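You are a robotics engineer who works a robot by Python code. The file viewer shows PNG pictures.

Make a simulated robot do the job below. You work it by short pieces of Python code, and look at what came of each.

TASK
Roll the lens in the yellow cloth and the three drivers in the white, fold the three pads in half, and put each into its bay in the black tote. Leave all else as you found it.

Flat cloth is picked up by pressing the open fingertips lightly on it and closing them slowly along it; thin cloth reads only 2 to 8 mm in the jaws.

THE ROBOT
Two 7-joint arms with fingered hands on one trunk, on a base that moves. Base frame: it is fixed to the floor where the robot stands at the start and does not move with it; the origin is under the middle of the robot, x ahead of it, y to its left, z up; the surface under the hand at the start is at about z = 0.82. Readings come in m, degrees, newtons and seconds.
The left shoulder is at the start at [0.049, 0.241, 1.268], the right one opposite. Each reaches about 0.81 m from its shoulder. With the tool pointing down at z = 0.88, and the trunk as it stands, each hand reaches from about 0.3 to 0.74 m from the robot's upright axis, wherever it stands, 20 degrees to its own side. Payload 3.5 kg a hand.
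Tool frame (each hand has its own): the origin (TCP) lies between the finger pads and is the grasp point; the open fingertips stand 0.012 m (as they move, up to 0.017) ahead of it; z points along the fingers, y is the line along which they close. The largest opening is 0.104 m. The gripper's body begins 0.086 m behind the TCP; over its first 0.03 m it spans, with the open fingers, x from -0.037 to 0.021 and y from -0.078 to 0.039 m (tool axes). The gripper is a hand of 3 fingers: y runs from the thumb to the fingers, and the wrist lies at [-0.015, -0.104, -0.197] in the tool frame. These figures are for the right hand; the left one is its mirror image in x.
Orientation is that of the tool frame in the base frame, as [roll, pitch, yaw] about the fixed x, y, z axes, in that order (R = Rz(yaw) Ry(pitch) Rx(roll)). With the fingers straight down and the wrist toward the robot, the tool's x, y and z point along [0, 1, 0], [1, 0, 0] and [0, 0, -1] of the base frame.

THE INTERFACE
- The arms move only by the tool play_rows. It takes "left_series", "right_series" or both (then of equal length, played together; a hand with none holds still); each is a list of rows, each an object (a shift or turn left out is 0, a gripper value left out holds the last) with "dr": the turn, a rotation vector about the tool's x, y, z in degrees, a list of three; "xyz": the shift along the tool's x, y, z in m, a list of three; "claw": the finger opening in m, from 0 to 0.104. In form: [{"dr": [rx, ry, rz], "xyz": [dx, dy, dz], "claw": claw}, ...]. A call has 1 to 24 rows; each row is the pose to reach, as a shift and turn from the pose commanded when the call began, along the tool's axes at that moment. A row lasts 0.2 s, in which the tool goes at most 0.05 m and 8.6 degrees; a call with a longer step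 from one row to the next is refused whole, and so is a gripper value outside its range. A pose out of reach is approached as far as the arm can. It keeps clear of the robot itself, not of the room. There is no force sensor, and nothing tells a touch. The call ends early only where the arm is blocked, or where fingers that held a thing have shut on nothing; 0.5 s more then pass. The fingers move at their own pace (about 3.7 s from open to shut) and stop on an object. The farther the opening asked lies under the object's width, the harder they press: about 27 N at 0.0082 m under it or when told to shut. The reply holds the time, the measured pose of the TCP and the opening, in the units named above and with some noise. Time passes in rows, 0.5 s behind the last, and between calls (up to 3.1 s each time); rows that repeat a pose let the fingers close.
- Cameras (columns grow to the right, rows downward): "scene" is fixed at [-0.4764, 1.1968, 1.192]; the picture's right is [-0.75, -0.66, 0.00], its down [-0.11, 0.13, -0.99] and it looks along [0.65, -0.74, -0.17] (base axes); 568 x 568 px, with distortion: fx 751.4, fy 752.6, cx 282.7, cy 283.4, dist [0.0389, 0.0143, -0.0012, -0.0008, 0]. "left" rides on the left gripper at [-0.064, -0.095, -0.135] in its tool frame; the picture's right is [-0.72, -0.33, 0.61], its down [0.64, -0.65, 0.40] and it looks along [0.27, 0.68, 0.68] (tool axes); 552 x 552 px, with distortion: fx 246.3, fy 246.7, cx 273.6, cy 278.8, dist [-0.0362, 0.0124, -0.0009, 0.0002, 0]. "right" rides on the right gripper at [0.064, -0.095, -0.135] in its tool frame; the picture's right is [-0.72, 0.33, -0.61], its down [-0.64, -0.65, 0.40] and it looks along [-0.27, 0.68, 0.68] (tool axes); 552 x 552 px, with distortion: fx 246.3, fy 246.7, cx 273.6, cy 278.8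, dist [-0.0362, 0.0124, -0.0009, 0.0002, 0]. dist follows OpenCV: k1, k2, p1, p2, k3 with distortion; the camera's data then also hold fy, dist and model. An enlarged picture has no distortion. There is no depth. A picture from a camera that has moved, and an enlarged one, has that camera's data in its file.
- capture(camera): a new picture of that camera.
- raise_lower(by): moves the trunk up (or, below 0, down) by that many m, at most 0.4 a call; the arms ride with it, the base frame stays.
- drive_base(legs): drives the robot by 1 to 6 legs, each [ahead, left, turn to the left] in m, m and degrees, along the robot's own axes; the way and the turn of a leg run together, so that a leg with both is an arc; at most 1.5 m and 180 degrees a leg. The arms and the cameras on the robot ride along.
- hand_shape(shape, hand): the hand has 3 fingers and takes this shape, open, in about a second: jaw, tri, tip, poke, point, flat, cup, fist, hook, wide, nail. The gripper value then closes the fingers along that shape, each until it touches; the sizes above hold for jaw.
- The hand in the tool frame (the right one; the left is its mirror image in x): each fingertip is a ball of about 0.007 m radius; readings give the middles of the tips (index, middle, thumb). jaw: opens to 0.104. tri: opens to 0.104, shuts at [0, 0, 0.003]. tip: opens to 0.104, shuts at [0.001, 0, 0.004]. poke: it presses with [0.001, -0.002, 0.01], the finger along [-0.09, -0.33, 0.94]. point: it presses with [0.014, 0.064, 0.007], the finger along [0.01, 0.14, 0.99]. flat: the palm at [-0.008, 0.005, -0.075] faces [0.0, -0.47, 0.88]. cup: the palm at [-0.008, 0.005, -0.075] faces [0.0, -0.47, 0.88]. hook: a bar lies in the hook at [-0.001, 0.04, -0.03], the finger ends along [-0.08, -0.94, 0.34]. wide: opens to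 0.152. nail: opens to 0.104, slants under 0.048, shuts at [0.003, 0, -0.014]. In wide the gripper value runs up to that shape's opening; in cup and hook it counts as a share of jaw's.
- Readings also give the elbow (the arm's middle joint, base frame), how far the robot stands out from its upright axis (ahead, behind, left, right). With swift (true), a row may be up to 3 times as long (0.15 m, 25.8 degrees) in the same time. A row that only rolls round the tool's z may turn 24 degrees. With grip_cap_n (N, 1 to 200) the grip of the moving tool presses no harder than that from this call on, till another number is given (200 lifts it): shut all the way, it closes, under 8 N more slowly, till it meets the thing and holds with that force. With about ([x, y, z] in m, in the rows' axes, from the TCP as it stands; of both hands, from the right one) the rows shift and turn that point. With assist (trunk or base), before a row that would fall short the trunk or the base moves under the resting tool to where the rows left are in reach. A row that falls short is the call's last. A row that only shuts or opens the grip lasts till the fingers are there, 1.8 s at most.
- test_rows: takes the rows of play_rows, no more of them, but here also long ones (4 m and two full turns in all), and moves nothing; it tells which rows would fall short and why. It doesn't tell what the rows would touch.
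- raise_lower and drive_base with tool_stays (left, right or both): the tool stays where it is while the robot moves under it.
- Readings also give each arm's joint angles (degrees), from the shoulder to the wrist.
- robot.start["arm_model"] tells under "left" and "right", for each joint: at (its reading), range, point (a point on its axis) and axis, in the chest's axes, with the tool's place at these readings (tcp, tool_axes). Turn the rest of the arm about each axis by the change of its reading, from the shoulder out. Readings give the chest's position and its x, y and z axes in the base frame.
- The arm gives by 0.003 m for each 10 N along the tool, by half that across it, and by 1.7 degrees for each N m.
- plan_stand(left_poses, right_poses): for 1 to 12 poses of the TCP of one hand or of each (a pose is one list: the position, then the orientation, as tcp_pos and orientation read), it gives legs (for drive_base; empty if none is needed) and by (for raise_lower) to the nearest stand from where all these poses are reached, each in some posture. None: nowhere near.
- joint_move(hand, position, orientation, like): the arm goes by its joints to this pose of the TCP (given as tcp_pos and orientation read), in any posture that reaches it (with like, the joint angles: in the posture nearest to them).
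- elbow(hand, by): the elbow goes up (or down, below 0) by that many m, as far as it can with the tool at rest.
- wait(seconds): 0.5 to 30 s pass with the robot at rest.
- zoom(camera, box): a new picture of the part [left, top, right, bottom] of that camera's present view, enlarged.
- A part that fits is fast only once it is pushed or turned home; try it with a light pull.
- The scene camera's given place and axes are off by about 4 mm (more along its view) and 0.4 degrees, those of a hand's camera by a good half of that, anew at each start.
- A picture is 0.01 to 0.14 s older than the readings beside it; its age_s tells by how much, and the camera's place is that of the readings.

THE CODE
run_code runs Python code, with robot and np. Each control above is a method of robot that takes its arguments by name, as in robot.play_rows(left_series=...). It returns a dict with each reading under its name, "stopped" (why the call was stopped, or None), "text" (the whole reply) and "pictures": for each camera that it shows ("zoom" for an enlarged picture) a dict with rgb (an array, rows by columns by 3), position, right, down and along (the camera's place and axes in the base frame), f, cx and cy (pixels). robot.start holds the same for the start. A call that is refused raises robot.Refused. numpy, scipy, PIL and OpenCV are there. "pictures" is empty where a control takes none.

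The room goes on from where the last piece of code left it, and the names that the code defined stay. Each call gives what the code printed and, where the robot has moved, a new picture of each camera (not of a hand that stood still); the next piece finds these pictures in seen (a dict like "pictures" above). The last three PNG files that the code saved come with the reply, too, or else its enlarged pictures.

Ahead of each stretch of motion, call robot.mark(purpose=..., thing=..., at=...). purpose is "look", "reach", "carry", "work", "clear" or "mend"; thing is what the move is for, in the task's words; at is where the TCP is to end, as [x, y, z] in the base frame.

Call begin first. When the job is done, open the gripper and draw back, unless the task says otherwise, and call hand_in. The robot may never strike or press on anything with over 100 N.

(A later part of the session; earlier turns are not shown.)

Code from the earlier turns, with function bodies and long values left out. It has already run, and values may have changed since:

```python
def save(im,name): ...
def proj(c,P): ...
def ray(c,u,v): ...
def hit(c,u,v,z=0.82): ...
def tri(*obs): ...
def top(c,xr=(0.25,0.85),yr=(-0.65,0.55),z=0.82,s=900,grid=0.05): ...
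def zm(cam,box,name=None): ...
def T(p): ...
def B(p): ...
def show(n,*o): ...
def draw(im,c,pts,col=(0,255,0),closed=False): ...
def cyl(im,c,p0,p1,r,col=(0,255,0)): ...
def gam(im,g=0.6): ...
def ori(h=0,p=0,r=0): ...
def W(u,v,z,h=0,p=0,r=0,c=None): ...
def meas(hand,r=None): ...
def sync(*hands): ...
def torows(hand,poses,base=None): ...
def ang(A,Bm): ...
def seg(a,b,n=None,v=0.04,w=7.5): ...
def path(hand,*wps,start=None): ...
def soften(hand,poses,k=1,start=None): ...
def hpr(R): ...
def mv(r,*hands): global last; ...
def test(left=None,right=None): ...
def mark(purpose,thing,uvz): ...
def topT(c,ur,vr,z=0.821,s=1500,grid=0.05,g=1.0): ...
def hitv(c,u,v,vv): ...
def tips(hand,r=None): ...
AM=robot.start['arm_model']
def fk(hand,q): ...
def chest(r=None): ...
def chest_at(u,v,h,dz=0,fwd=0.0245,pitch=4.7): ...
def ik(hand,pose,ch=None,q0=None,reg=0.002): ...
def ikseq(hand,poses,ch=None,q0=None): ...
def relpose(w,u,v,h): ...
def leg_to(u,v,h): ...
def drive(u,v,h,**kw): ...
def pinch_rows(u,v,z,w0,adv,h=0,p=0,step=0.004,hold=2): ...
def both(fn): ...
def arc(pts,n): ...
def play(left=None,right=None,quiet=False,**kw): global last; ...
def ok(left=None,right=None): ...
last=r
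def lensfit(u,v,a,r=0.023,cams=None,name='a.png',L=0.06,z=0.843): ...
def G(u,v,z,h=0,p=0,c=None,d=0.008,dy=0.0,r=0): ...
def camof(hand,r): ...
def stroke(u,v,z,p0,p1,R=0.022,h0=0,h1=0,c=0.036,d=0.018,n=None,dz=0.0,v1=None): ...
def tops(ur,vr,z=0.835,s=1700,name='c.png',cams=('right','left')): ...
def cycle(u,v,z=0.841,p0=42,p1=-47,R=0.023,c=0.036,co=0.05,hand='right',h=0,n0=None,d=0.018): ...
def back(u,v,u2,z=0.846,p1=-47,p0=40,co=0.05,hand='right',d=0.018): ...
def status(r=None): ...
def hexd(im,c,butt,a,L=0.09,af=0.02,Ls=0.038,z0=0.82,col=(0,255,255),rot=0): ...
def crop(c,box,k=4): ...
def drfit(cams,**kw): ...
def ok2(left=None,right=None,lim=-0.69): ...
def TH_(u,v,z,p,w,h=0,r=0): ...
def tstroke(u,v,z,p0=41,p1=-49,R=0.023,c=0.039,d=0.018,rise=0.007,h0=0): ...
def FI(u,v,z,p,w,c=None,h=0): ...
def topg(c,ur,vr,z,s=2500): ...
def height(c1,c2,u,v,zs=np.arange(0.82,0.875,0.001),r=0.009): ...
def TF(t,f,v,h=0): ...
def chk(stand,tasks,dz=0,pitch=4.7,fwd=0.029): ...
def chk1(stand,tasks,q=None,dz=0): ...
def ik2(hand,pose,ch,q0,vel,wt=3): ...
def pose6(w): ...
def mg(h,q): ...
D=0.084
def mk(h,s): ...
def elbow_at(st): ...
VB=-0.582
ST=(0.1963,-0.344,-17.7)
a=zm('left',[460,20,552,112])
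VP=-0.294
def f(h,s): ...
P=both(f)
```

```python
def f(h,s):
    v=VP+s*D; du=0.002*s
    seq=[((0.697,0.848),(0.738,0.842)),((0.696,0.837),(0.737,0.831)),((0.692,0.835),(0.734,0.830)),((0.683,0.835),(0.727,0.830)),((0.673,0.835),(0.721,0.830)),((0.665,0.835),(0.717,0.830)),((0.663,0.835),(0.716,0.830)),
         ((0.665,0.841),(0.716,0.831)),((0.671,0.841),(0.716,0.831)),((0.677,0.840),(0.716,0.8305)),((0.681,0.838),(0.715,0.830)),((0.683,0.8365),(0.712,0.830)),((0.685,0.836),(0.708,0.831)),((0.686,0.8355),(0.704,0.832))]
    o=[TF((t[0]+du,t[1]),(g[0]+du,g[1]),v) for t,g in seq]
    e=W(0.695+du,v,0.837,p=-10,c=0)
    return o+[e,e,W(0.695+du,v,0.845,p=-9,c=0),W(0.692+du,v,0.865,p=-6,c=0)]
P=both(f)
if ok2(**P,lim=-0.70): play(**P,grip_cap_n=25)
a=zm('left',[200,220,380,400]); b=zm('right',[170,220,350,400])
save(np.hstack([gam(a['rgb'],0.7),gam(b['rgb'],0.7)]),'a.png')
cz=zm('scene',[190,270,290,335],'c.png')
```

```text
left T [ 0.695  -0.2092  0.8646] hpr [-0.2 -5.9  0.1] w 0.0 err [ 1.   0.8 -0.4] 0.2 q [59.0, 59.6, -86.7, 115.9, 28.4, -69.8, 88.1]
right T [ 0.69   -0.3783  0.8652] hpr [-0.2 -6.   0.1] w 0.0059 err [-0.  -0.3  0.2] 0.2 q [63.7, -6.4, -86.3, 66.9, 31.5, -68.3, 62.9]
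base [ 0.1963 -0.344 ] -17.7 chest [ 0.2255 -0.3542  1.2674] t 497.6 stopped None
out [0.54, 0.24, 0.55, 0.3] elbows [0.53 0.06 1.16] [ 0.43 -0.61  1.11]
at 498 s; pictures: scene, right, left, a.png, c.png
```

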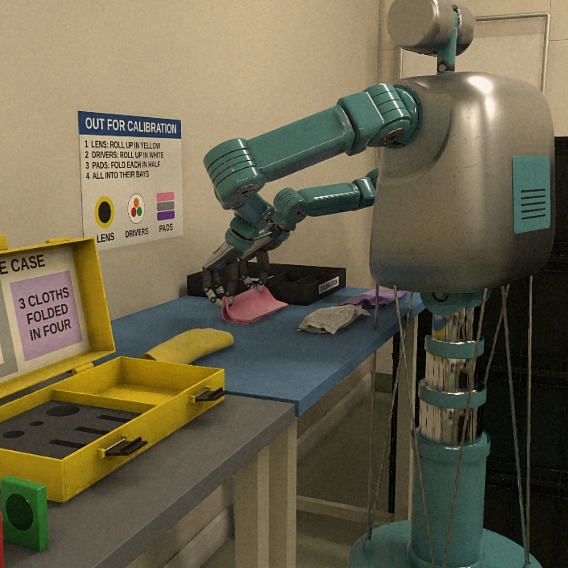

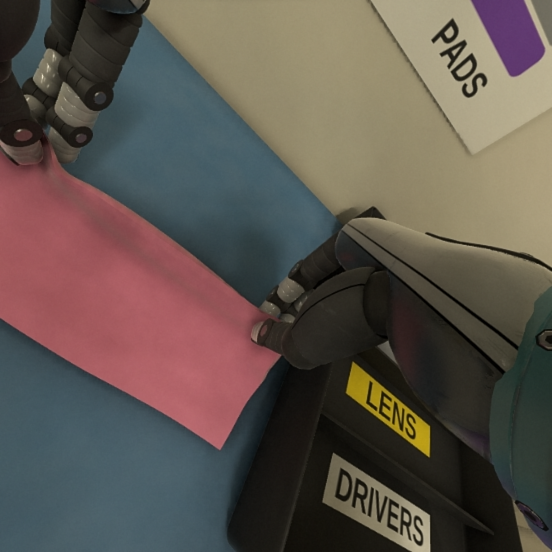

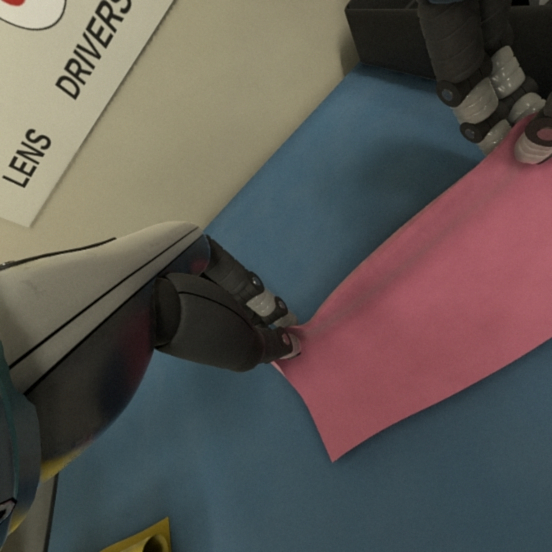

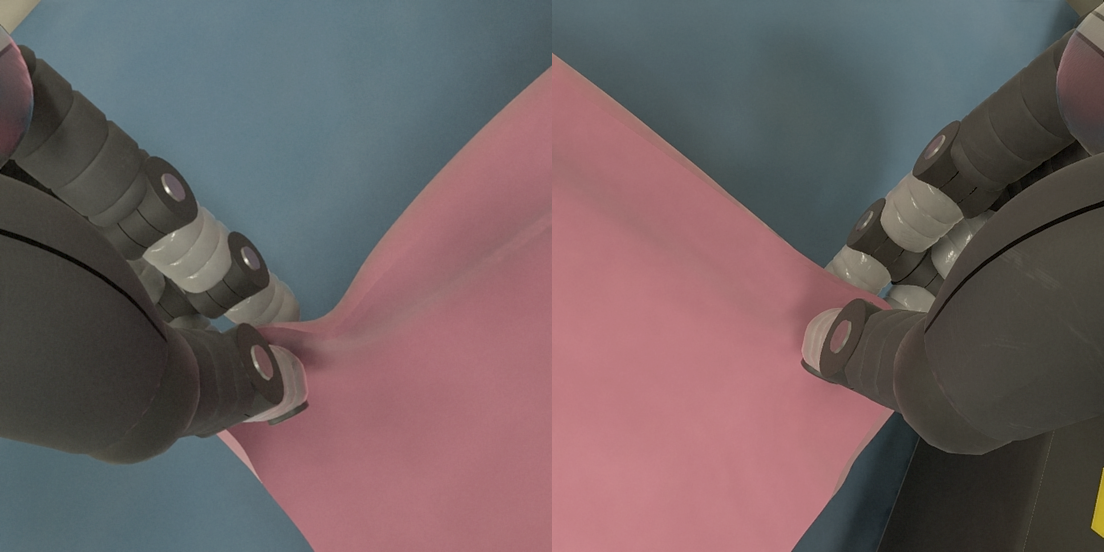

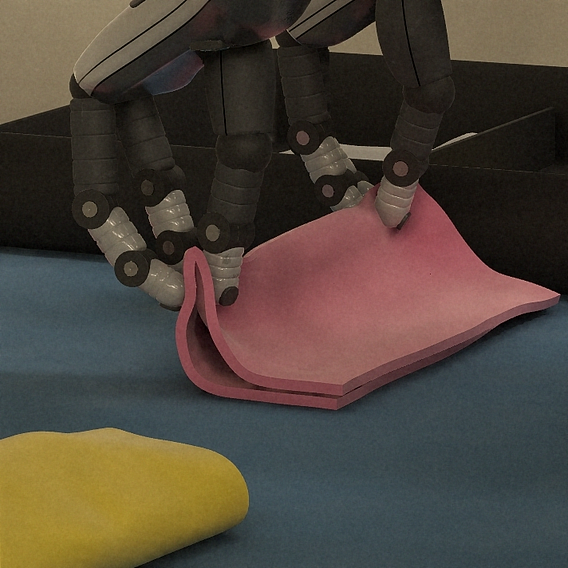

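```python
mark('carry','pink pad',[0.775,VB,1.005])
def f(h,s):
    du=0.002*s
    o=path(h,(W(0.675+du,VP+s*D,0.93,p=-3,c=0),3),(W(0.68+du,VP-0.01+s*D,1.0,p=2,c=0),3),(W(0.735,-0.44+s*D,1.015,p=5,c=0),5),(W(0.765,VB+0.02+s*D,1.01,p=6,c=0),4),(W(0.775,VB+s*D,1.005,p=6,c=0),2))
    return soften(h,o,k=2)
P=both(f)
if ok2(**P,lim=-0.715): play(**P)
cz=zm('scene',[215,205,305,295],'c.png')
tops((0.68,0.96),(-0.78,-0.40),z=0.835,s=1500,name='a.png')
```

```text
elbow would be at -0.781802229514355
at 498 s; pictures: scene, c.png, a.png
```

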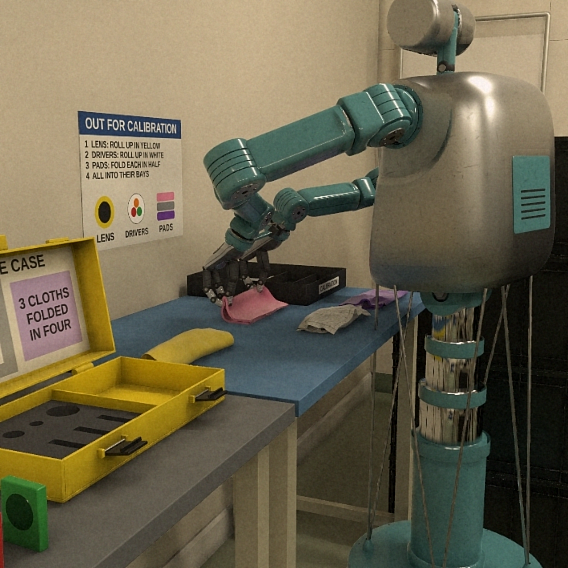

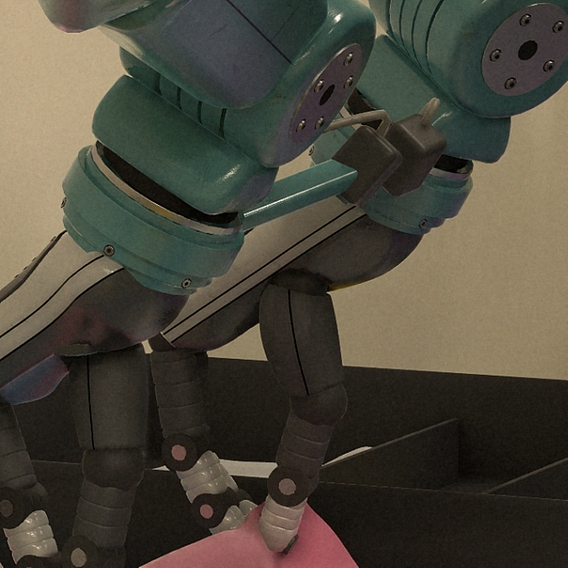

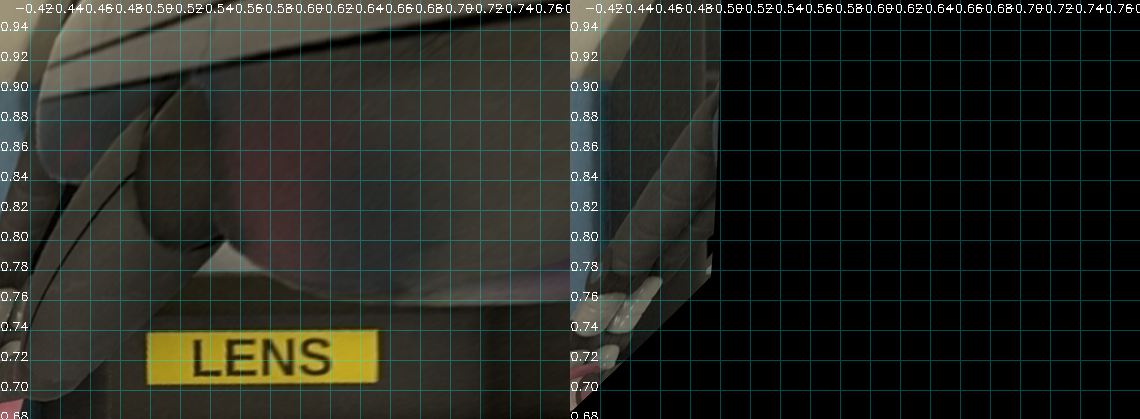

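```python
def f(h,s):
    du=0.002*s
    o=path(h,(W(0.675+du,VP+s*D,0.93,p=-3,c=0),3),(W(0.68+du,VP-0.01+s*D,1.0,p=2,c=0),3),(W(0.73,-0.40+s*D,1.015,p=5,c=0),4))
    return soften(h,o,k=2)
P=both(f)
if ok2(**P,lim=-0.715):
    play(**P)
    mv(robot.elbow(hand='right',by=-0.08))
    P=both(lambda h,s: soften(h,path(h,(W(0.765,VB+0.04+s*D,1.012,p=6,c=0),4),(W(0.78,VB+s*D,1.005,p=6,c=0),2))))
    if ok2(**P,lim=-0.715): play(**P)
cz=zm('scene',[215,205,305,295],'c.png')
tops((0.68,0.96),(-0.78,-0.40),z=0.835,s=1500,name='a.png')
```

```text
left T [ 0.7301 -0.3149  1.0153] hpr [-0.2  4.8 -0.1] w 0.0 err [0.1 1.1 0.3] 0.3 q [74.8, 43.9, -79.2, 119.5, 34.0, -93.9, 88.4]
right T [ 0.7303 -0.4834  1.0159] hpr [-0.1  4.9  0. ] w 0.0008 err [0.3 0.6 0.9] 0.1 q [77.8, 12.9, -79.8, 89.6, 37.7, -73.1, 60.2]
base [ 0.1963 -0.3439] -17.7 chest [ 0.2252 -0.3537  1.2677] t 500.9 stopped None
out [0.6, 0.24, 0.5, 0.34] elbows [ 0.59 -0.02  1.19] [ 0.43 -0.72  1.18]
left T [ 0.7301 -0.3156  1.0149] hpr [-0.2  4.8 -0.2] w 0.0 err [0. 0. 0.] 0.0 q [74.8, 43.9, -79.3, 119.5, 33.9, -93.9, 88.4]
right T [ 0.73   -0.4838  1.0155] hpr [-0.1  4.8  0.1] w 0.0008 err [0. 0. 0.] 0.0 q [59.7, 5.5, -55.7, 89.6, 21.8, -83.5, 41.8]
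base [ 0.1963 -0.3439] -17.7 chest [ 0.2252 -0.354   1.2676] t 502.5 stopped None
out [0.6, 0.24, 0.5, 0.31] elbows [ 0.59 -0.02  1.19] [ 0.41 -0.67  1.1 ]
elbow would be at -0.7448997757245885
at 503 s; pictures: scene, right, left, c.png, a.png
```

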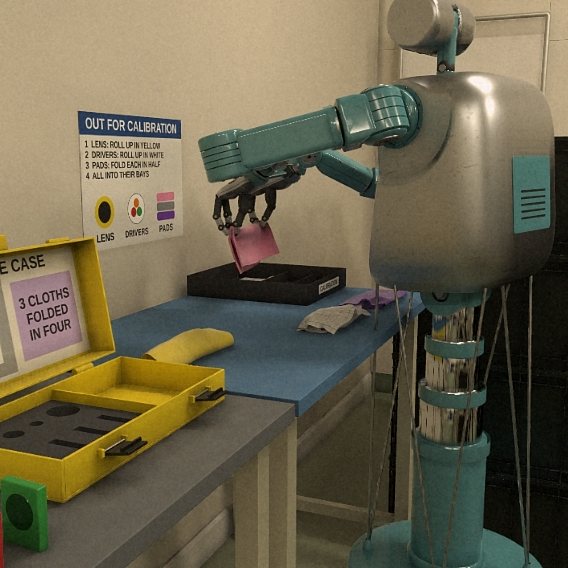

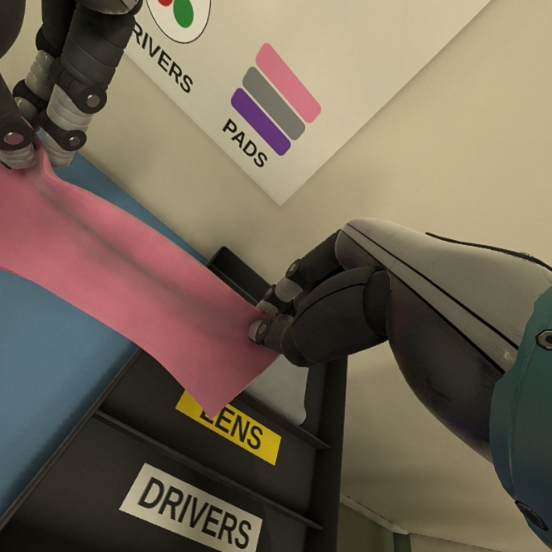

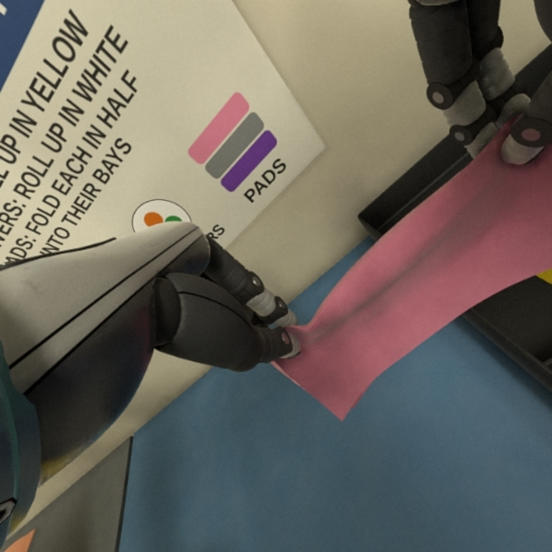

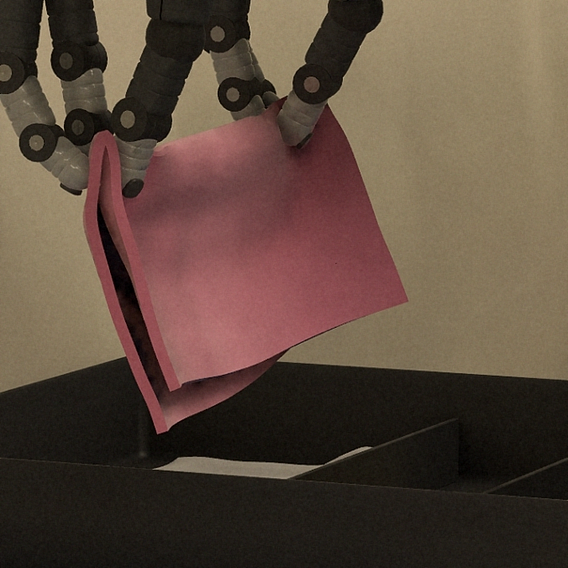

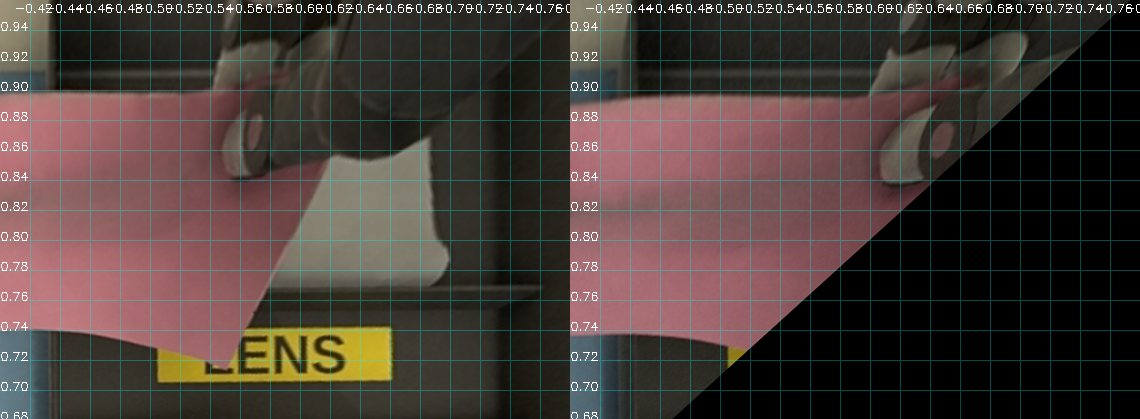

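```python
def elb(P):
    q=last['right_joint angles']; o=[]
    for w in P:
        q,e,a,el=ik('right',w,q0=q); o.append((round(float(el[1]),3),int(q[3]),round(e,3)))
    return o
VB=-0.578
P=both(lambda h,s: soften(h,path(h,(W(0.80,VB+0.04+s*D,1.012,p=7,c=0),4),(W(0.818,VB+s*D,1.0,p=8,c=0),2))))
print(elb(P['right']))
chk(ST,[('a',0.815,VB,0.965,8,D),('b',0.84,VB,0.92,12,D),('c',0.85,VB,0.895,15,D),('d',0.858,VB,0.866,18,D),('e',0.862,VB,0.866,22,D),('f',0.855,VB,0.866,14,D),('g',0.868,VB,0.87,24,D)])
```

```text
[(-0.688, 86, np.float64(0.0)), (-0.701, 82, np.float64(0.0)), (-0.711, 76, np.float64(0.0)), (-0.716, 70, np.float64(0.0)), (-0.719, 65, np.float64(0.0)), (-0.72, 60, np.float64(0.0))]
a: l e0.000/0 el[ 0.59 -0.22  1.18] bend64 m29 | r e0.000/0 el[ 0.41 -0.71  1.13] bend58 m36 | 
b: l e0.000/0 el[ 0.58 -0.23  1.16] bend52 m25 | r e0.000/0 el[ 0.42 -0.69  1.13] bend41 m30 | 
c: l e0.000/0 el[ 0.57 -0.25  1.15] bend45 m22 | r e0.000/0 el[ 0.43 -0.66  1.13] bend30 m26 | 
d: l e0.000/0 el[ 0.55 -0.27  1.13] bend32 m16 | r e0.006/1 el[ 0.44 -0.63  1.14] bend11 m9 | 
e: l e0.000/0 el[ 0.54 -0.27  1.13] bend31 m16 | r e0.005/1 el[ 0.44 -0.63  1.13] bend11 m9 | 
f: l e0.000/0 el[ 0.55 -0.27  1.14] bend31 m16 | r e0.008/1 el[ 0.44 -0.63  1.15] bend11 m9 | 
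g: l e0.000/0 el[ 0.54 -0.28  1.13] bend29 m15 | r e0.007/1 el[ 0.44 -0.63  1.13] bend11 m9 |
at 503 s; pictures: none, as the robot has not moved
```

```python
VB=-0.574
P=both(lambda h,s: soften(h,path(h,(W(0.80,VB+0.035+s*D,1.012,p=7,c=0),4),(W(0.819,VB+s*D,1.0,p=8,c=0),2),(W(0.817,VB+s*D,0.972,p=8,c=0),2))))
if ok2(**P,lim=-0.722): play(**P)
cz=zm('scene',[215,215,305,305],'c.png')
tops((0.68,0.96),(-0.78,-0.40),z=0.87,s=1500,name='a.png')
```

```text
left T [ 0.8175 -0.4904  0.9721] hpr [0.3 8.  0. ] w 0.0 err [ 0.5 -0.4  0.1] 0.3 q [76.5, 6.9, -82.4, 66.3, 26.7, -78.9, 82.5]
right T [ 0.8171 -0.6582  0.9725] hpr [ 0.1  7.9 -0.1] w 0.0007 err [ 0.1 -0.2  0.5] 0.2 q [64.0, 12.5, -47.7, 58.1, 35.3, -55.3, 14.9]
base [ 0.1963 -0.344 ] -17.7 chest [ 0.2253 -0.3542  1.2678] t 505.1 stopped None
out [0.73, 0.24, 0.32, 0.36] elbows [ 0.6  -0.21  1.18] [ 0.41 -0.71  1.13]
at 505 s; pictures: scene, right, left, c.png, a.png
```

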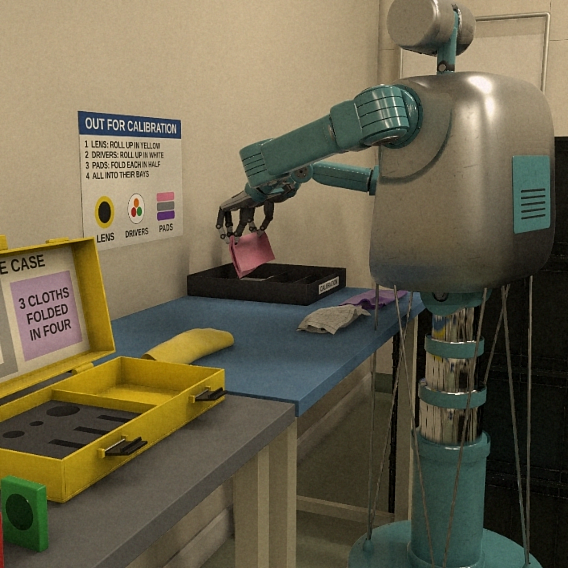

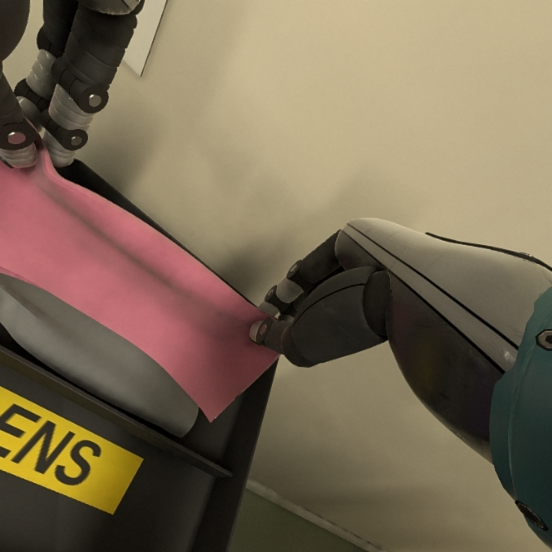

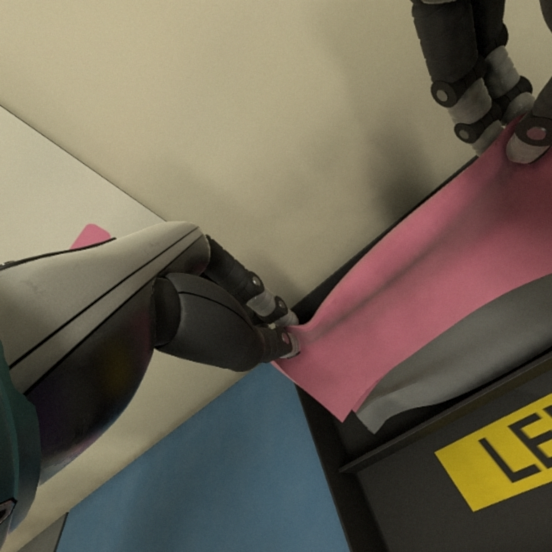

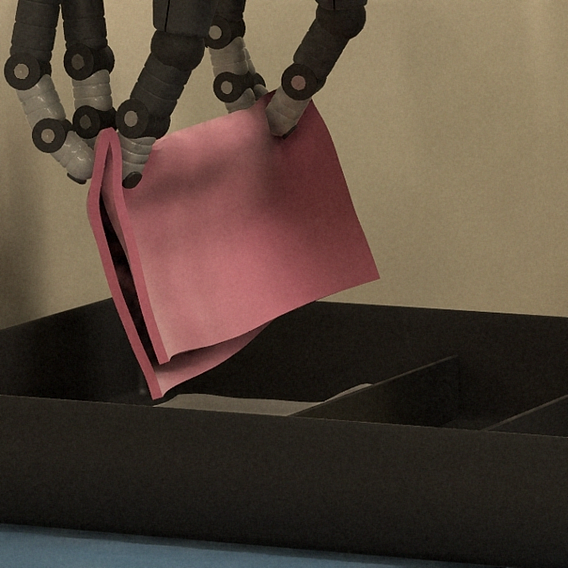

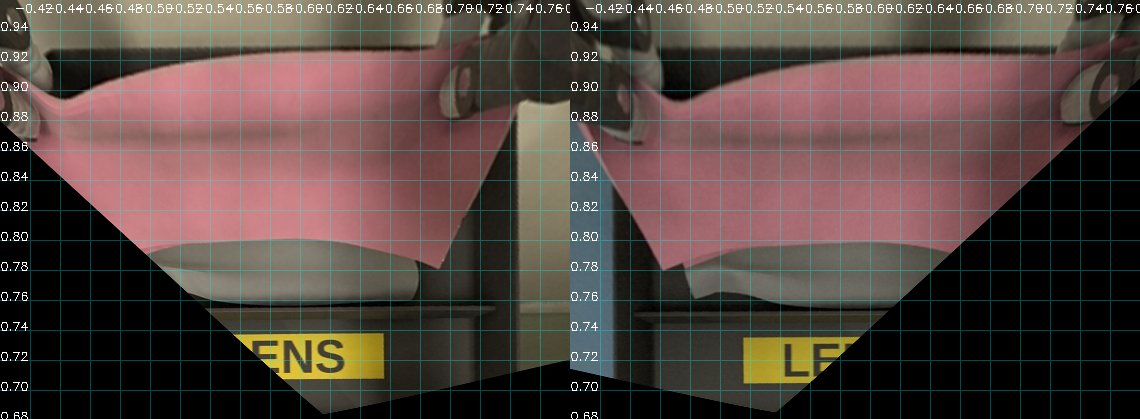

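```python
A=[(0.813,0.959,7),(0.812,0.947,7),(0.818,0.936,8),(0.827,0.923,10),(0.837,0.908,13),(0.846,0.893,16),(0.852,0.880,19)]
P=both(lambda h,s:[W(a[0],VB+s*D,a[1],p=a[2]) for a in A])
if ok2(**P,lim=-0.722): play(**P)
cz=zm('scene',[195,230,285,305],'c.png')
tops((0.72,0.96),(-0.78,-0.40),z=0.85,s=1500,name='a.png')
```

```text
left T [ 0.8533 -0.4896  0.8802] hpr [ 0.3 19.3  0.1] w 0.0 err [1.3 0.4 0.2] 0.4 q [68.0, -0.9, -90.6, 45.1, 9.4, -61.4, 94.1]
right T [ 0.853  -0.6582  0.8807] hpr [ 0.3 19.   0. ] w 0.0006 err [ 1.  -0.2  0.7] 0.3 q [61.2, 2.6, -47.7, 29.4, 37.9, -21.6, 3.0]
base [ 0.1963 -0.344 ] -17.7 chest [ 0.2253 -0.3542  1.2675] t 507.3 stopped None
out [0.76, 0.24, 0.29, 0.31] elbows [ 0.56 -0.25  1.13] [ 0.42 -0.66  1.12]
at 507 s; pictures: scene, right, left, c.png, a.png
```

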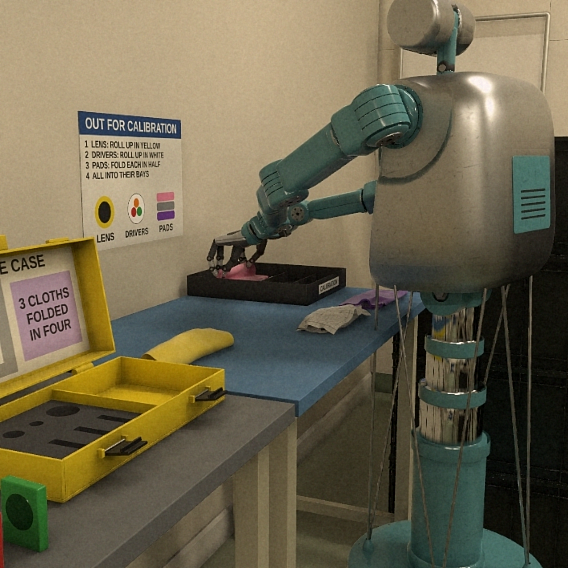

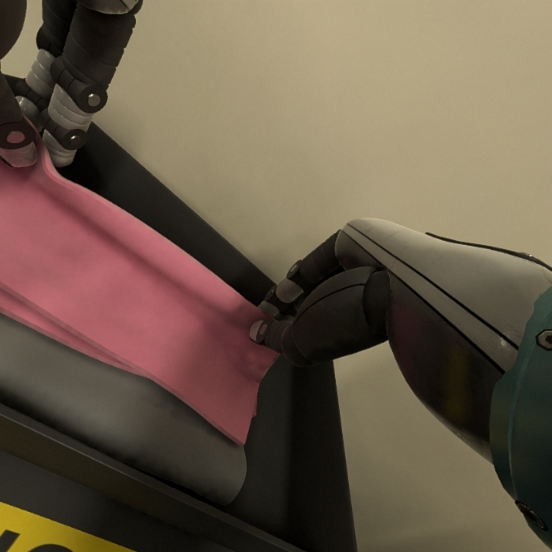

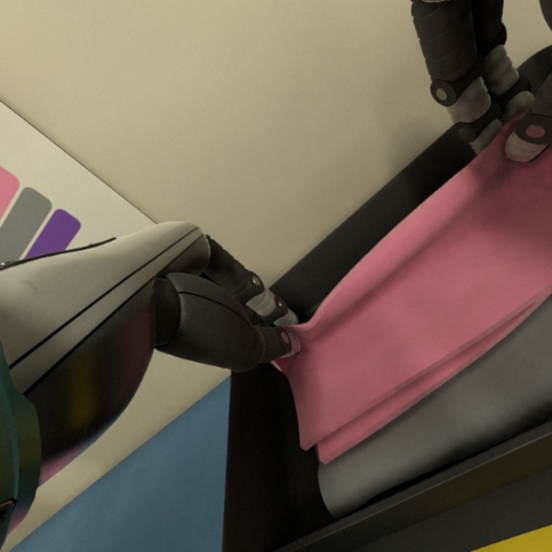

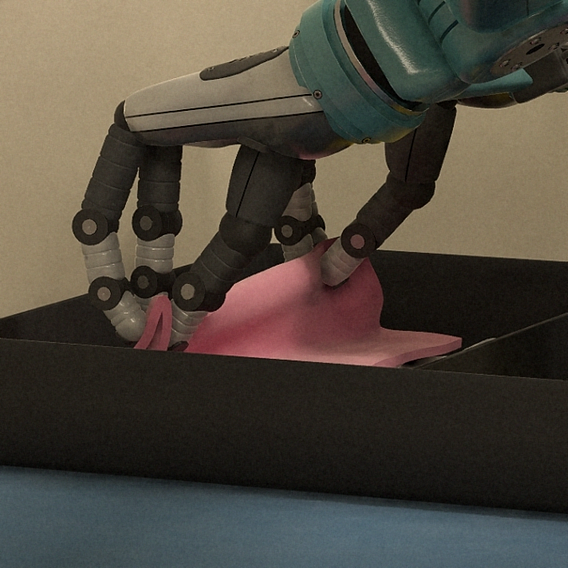

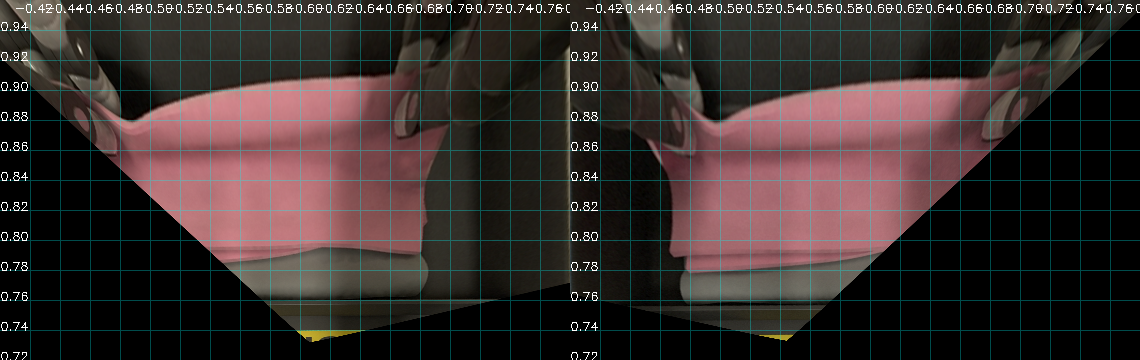

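```python
mark('clear','pink pad',[0.825,VB,0.935])
A=[(0.857,0.877,23,0.010),(0.860,0.876,25,0.015),(0.861,0.878,26,0.021),(0.861,0.885,25,0.026),(0.857,0.90,20,0.030),(0.845,0.92,14,0.03),(0.825,0.935,7,0.03)]
P=both(lambda h,s:[W(a[0],VB+s*D,a[1],p=a[2],c=a[3]) for a in A])
if ok2(**P,lim=-0.722): play(**P)
cz=zm('scene',[195,240,285,305],'c.png')
tops((0.72,0.96),(-0.78,-0.40),z=0.845,s=1500,name='a.png')
a=zm('left',[400,110,552,262]); b=zm('right',[0,110,152,262])
save(np.hstack([gam(a['rgb'],0.6),gam(b['rgb'],0.6)]),'b.png')
```

```text
left T [ 0.8258 -0.4903  0.9349] hpr [0.1 7.5 0.2] w 0.0309 err [ 0.8 -0.3 -0.1] 0.5 q [73.9, 4.7, -84.1, 59.0, 25.5, -72.7, 82.3]
right T [ 0.8255 -0.658   0.9363] hpr [-0.   7.2 -0.1] w 0.0302 err [0.5 0.  1.3] 0.2 q [63.0, 7.9, -45.2, 47.9, 33.9, -49.5, 10.0]
base [ 0.1963 -0.344 ] -17.7 chest [ 0.2252 -0.3541  1.2681] t 509.1 stopped None
out [0.75, 0.24, 0.3, 0.34] elbows [ 0.59 -0.22  1.16] [ 0.42 -0.69  1.12]
at 509 s; pictures: scene, right, left, c.png, a.png, b.png
```

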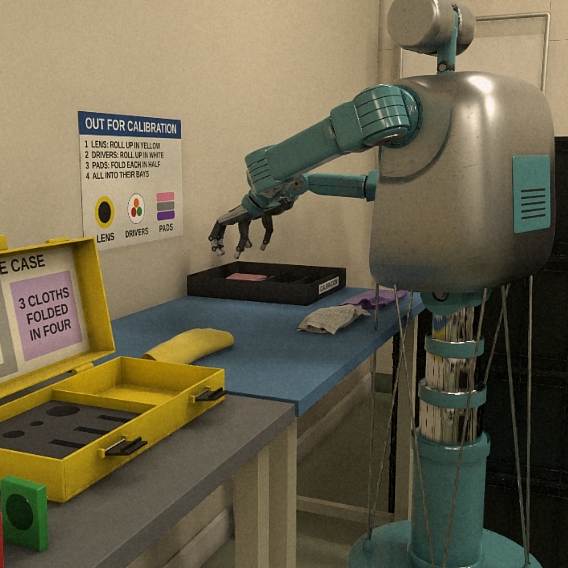

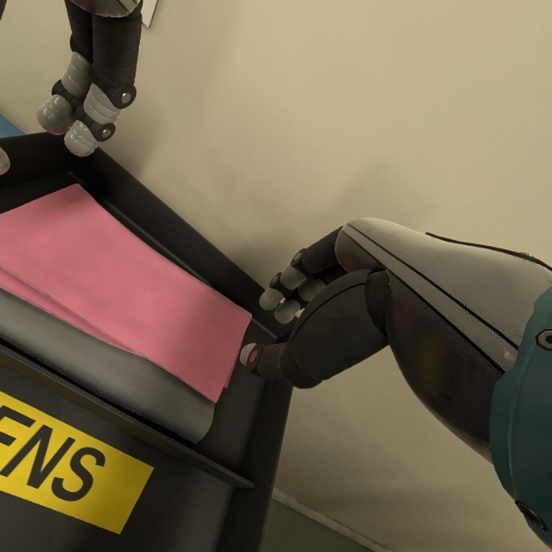

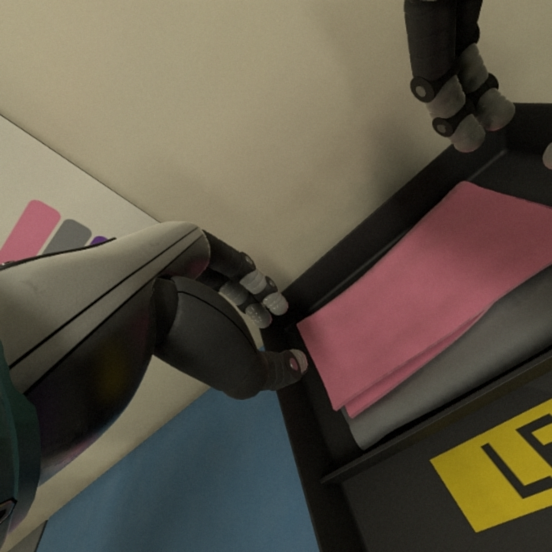

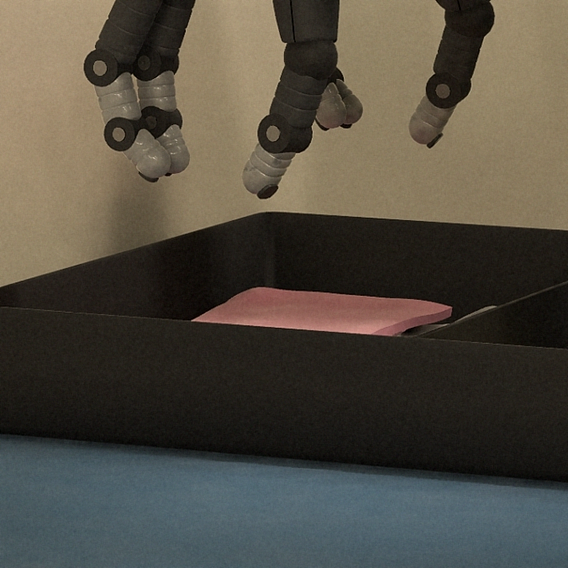

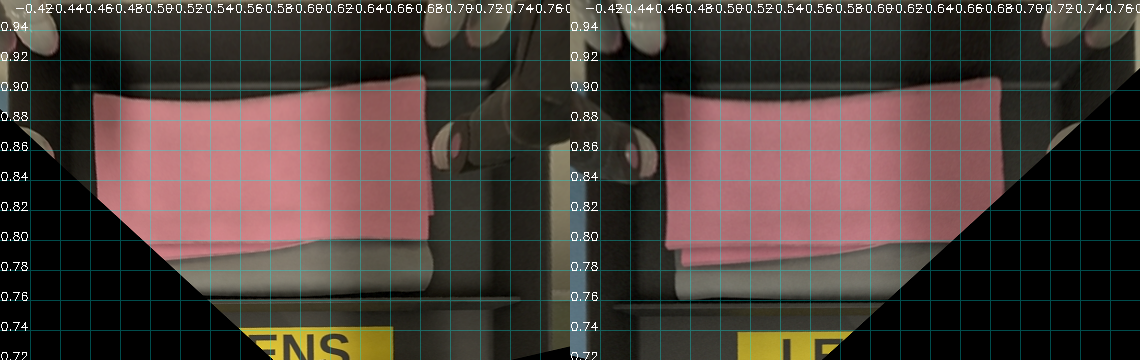

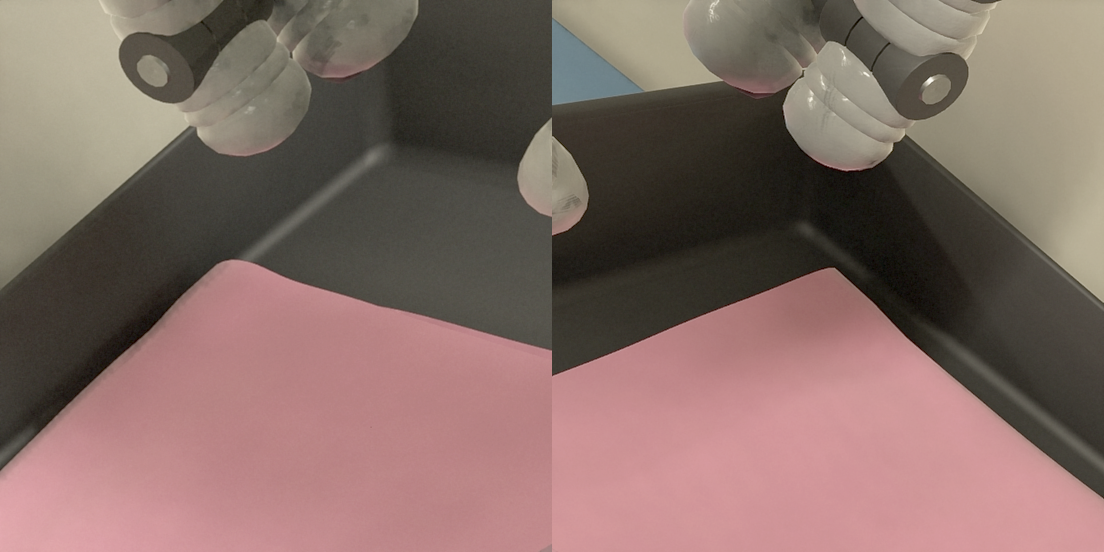

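```python
VU=-0.568
tasks=[('a',0.62,-0.55,0.94,5,D),('b',0.48,VU,0.93,5,D),('above',0.41,VU,0.89,8,D),('pinch',0.40,VU,0.837,10,D),('lift',0.44,VU,1.0,10,D)]
for st in[(0.04,-0.39,-8),(0.02,-0.35,-12),(0.0,-0.33,-17.7),(-0.02,-0.35,-14)]:
    print(st); chk(st,tasks)
    ch=chest_at(*st,fwd=0.029); q=last['right_joint angles']
    for n,u,v,z,p,d in tasks[1:]:
        q,e,a,el=ik2('right',W(u,v-d,z,p=p),ch,q,-0.69); rg=np.array(AM['right']['range']); print('   tuck',n,round(e,4),round(a,1),np.round(el,2),np.round(q),round(np.min(np.minimum(q-rg[:,0],rg[:,1]-q))))
cz=zm('scene',[325,275,425,325],'c.png')
```

```text
(0.04, -0.39, -8)
a: l e0.000/0 el[ 0.4  -0.19  1.16] bend74 m30 | r e0.000/0 el[ 0.25 -0.76  1.07] bend85 m46 | 
b: l e0.000/0 el[ 0.39 -0.19  1.12] bend100 m17 | r e0.000/0 el[ 0.14 -0.83  1.05] bend120 m24 | 
above: l e0.000/0 el[ 0.36 -0.2   1.09] bend105 m10 | r e0.000/0 el[ 0.06 -0.85  1.05] bend129 m15 | 
pinch: l e0.000/0 el[ 0.34 -0.21  1.07] bend98 m15 | r e0.000/0 el[ 0.04 -0.83  1.04] bend122 m22 | 
lift: l e0.000/0 el[ 0.39 -0.21  1.14] bend112 m1 | r e0.000/0 el[ 0.12 -0.85  1.07] bend137 m7 | 
   tuck b 0.0 0.0 [ 0.12 -0.69  0.98] [ 13.  10.  -9. 120.   8. -84.   6.] 24
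   tuck above 0.0 0.0 [ 0.02 -0.69  0.97] [ -6.  12.  -7. 129.   7. -72.   6.] 15
   tuck pinch 0.0 0.0 [-0.01 -0.69  0.98] [-13.  13.  -8. 122.   5. -56.   7.] 22
   tuck lift 0.0 0.0 [ 0.11 -0.69  0.98] [ 11.   9.  -5. 137.   9. -95.   6.] 7
(0.02, -0.35, -12)
a: l e0.000/0 el[ 0.39 -0.19  1.16] bend65 m26 | r e0.000/0 el[ 0.23 -0.72  1.09] bend72 m42 | 
b: l e0.000/0 el[ 0.38 -0.19  1.13] bend91 m19 | r e0.000/0 el[ 0.12 -0.79  1.06] bend110 m34 | 
above: l e0.000/0 el[ 0.36 -0.2   1.1 ] bend97 m12 | r e0.000/0 el[ 0.04 -0.81  1.06] bend121 m23 | 
pinch: l e0.000/0 el[ 0.34 -0.21  1.07] bend90 m17 | r e0.000/0 el[ 0.02 -0.8   1.04] bend115 m29 | 
lift: l e0.000/0 el[ 0.38 -0.2   1.15] bend104 m3 | r e0.000/0 el[ 0.09 -0.82  1.08] bend128 m16 | 
   tuck b 0.0 0.0 [ 0.11 -0.69  1.  ] [ 21.  15. -12. 110.  16. -80.   7.] 34
   tuck above 0.0 0.0 [ 0.02 -0.69  0.98] [  2.  19.  -9. 121.  15. -70.   7.] 23
   tuck pinch 0.0 0.0 [-0.01 -0.69  0.98] [ -3.  20. -11. 115.  13. -55.   8.] 29
   tuck lift 0.0 0.0 [ 0.09 -0.69  0.99] [ 18.  15.  -7. 128.  17. -90.   7.] 16
(0.0, -0.33, -17.7)
a: l e0.000/0 el[ 0.39 -0.19  1.16] bend63 m30 | r e0.000/0 el[ 0.22 -0.68  1.13] bend51 m31 | 
b: l e0.000/0 el[ 0.38 -0.19  1.13] bend90 m19 | r e0.000/0 el[ 0.1  -0.76  1.06] bend98 m46 | 
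above: l e0.000/0 el[ 0.36 -0.2   1.1 ] bend95 m12 | r e0.000/0 el[ 0.02 -0.77  1.05] bend111 m33 | 
pinch: l e0.000/0 el[ 0.34 -0.21  1.08] bend88 m17 | r e0.000/0 el[ 0.   -0.76  1.03] bend106 m38 | 
lift: l e0.000/0 el[ 0.39 -0.2   1.15] bend102 m3 | r e0.000/0 el[ 0.07 -0.79  1.08] bend117 m27 | 
   tuck b 0.0 0.0 [ 0.1  -0.69  1.02] [ 31.  16. -21.  98.  20. -74.   7.] 39
   tuck above 0.0 0.0 [ 0.01 -0.69  0.99] [ 14.  21. -18. 111.  19. -67.   7.] 33
   tuck pinch 0.0 0.0 [-0.01 -0.69  0.99] [  9.  23. -20. 106.  17. -54.   9.] 38
   tuck lift 0.0 0.0 [ 0.08 -0.69  1.01] [ 27.  16. -14. 117.  21. -85.   7.] 27
(-0.02, -0.35, -14)
a: l e0.000/0 el[ 0.36 -0.21  1.17] bend54 m26 | r e0.000/0 el[ 0.22 -0.69  1.13] bend50 m32 | 
b: l e0.000/0 el[ 0.35 -0.19  1.14] bend87 m23 | r e0.000/0 el[ 0.11 -0.77  1.06] bend98 m46 | 
above: l e0.000/0 el[ 0.33 -0.2   1.1 ] bend94 m17 | r e0.000/0 el[ 0.03 -0.79  1.05] bend111 m33 | 
pinch: l e0.000/0 el[ 0.31 -0.2   1.08] bend87 m21 | r e0.000/0 el[ 0.01 -0.78  1.03] bend106 m38 | 
lift: l e0.000/0 el[ 0.36 -0.2   1.15] bend101 m8 | r e0.000/0 el[ 0.08 -0.8   1.07] bend117 m27 | 
   tuck b 0.0 0.0 [ 0.1  -0.69  1.01] [ 30.  13. -18.  98.  16. -76.   7.] 36
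   tuck above 0.0 0.0 [ 0.01 -0.69  0.98] [ 12.  17. -14. 111.  15. -69.   7.] 33
   tuck pinch 0.0 0.0 [-0.01 -0.69  0.98] [  7.  18. -16. 106.  13. -55.   8.] 38
   tuck lift 0.0 0.0 [ 0.08 -0.69  1.  ] [ 26.  13. -12. 117.  17. -87.   6.] 27
at 509 s; pictures: c.png
```

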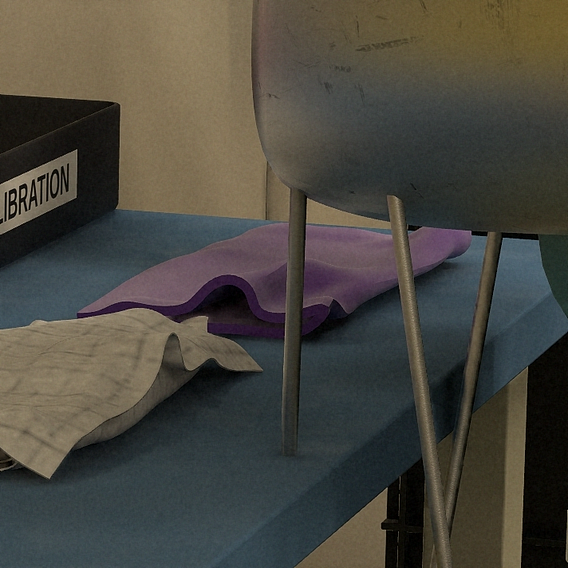

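```python
mark('reach','purple pad',[0.43,VU,0.915])
ST2=(-0.01,-0.335,-17.7)
print(elbow_at(ST2))
drive(*ST2); sync('left','right')
mv(robot.elbow(hand='right',by=-0.045))
P=both(lambda h,s: path(h,(W(0.43,VU+s*D,0.915,p=6,c=0.03),5)))
print(elb(P['right']))
if ok2(**P,lim=-0.71):
    play(**P)
    tops((0.34,0.58),(-0.72,-0.41),z=0.83,s=1700,name='a.png')
    cz=zm('scene',[325,275,425,325],'c.png')
```

```text
[ 0.212 -0.682  1.125]
leg [-0.19927613866991933, -0.054151442542661146, 7.216449660063518e-16]
left T [ 0.6111 -0.4755  0.9354] hpr [0.2 7.4 0. ] w 0.0309 err [0. 0. 0.] 0.0 q [73.9, 4.9, -83.9, 59.1, 25.7, -72.6, 82.3]
right T [ 0.6106 -0.6442  0.9363] hpr [0.1 7.2 0. ] w 0.0302 err [0. 0. 0.] 0.0 q [63.0, 7.9, -45.2, 47.7, 34.0, -49.4, 9.9]
base [-0.0209 -0.3302] -17.9 chest [ 0.0096 -0.341   1.2682] t 511.0 stopped None
out [0.75, 0.24, 0.31, 0.34] elbows [ 0.37 -0.21  1.16] [ 0.2  -0.68  1.12]
left T [ 0.611  -0.4757  0.935 ] hpr [0.2 7.4 0. ] w 0.0309 err [0. 0. 0.] 0.0 q [73.9, 4.9, -83.9, 59.2, 25.7, -72.6, 82.3]
right T [ 0.6104 -0.644   0.9356] hpr [0.1 7.1 0.1] w 0.0302 err [0. 0. 0.] 0.0 q [57.3, -1.2, -19.2, 47.7, 17.0, -54.5, -3.4]
base [-0.0194 -0.3328] -17.7 chest [ 0.0098 -0.3411  1.2679] t 512.3 stopped None
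out [0.75, 0.24, 0.31, 0.3] elbows [ 0.37 -0.21  1.16] [ 0.2  -0.64  1.1 ]
[(-0.649, 64, np.float64(0.0)), (-0.656, 77, np.float64(0.0)), (-0.662, 87, np.float64(0.0)), (-0.667, 96, np.float64(0.0)), (-0.671, 105, np.float64(0.0))]
left T [ 0.4302 -0.4838  0.9154] hpr [0.1 6.2 0. ] w 0.0309 err [0.2 0.2 0.4] 0.2 q [65.2, 6.4, -89.5, 93.8, 18.5, -99.9, 102.0]
right T [ 0.4299 -0.6519  0.9155] hpr [-0.1  6.5  0. ] w 0.0302 err [-0.1  0.1  0.5] 0.5 q [25.5, 22.4, -24.7, 105.5, 21.2, -71.0, 13.0]
base [-0.0194 -0.3328] -17.7 chest [ 0.0097 -0.3411  1.2689] t 513.8 stopped None
out [0.58, 0.24, 0.31, 0.42] elbows [ 0.35 -0.19  1.12] [ 0.04 -0.71  1.01]
at 514 s; pictures: scene, right, left, a.png, c.png
```

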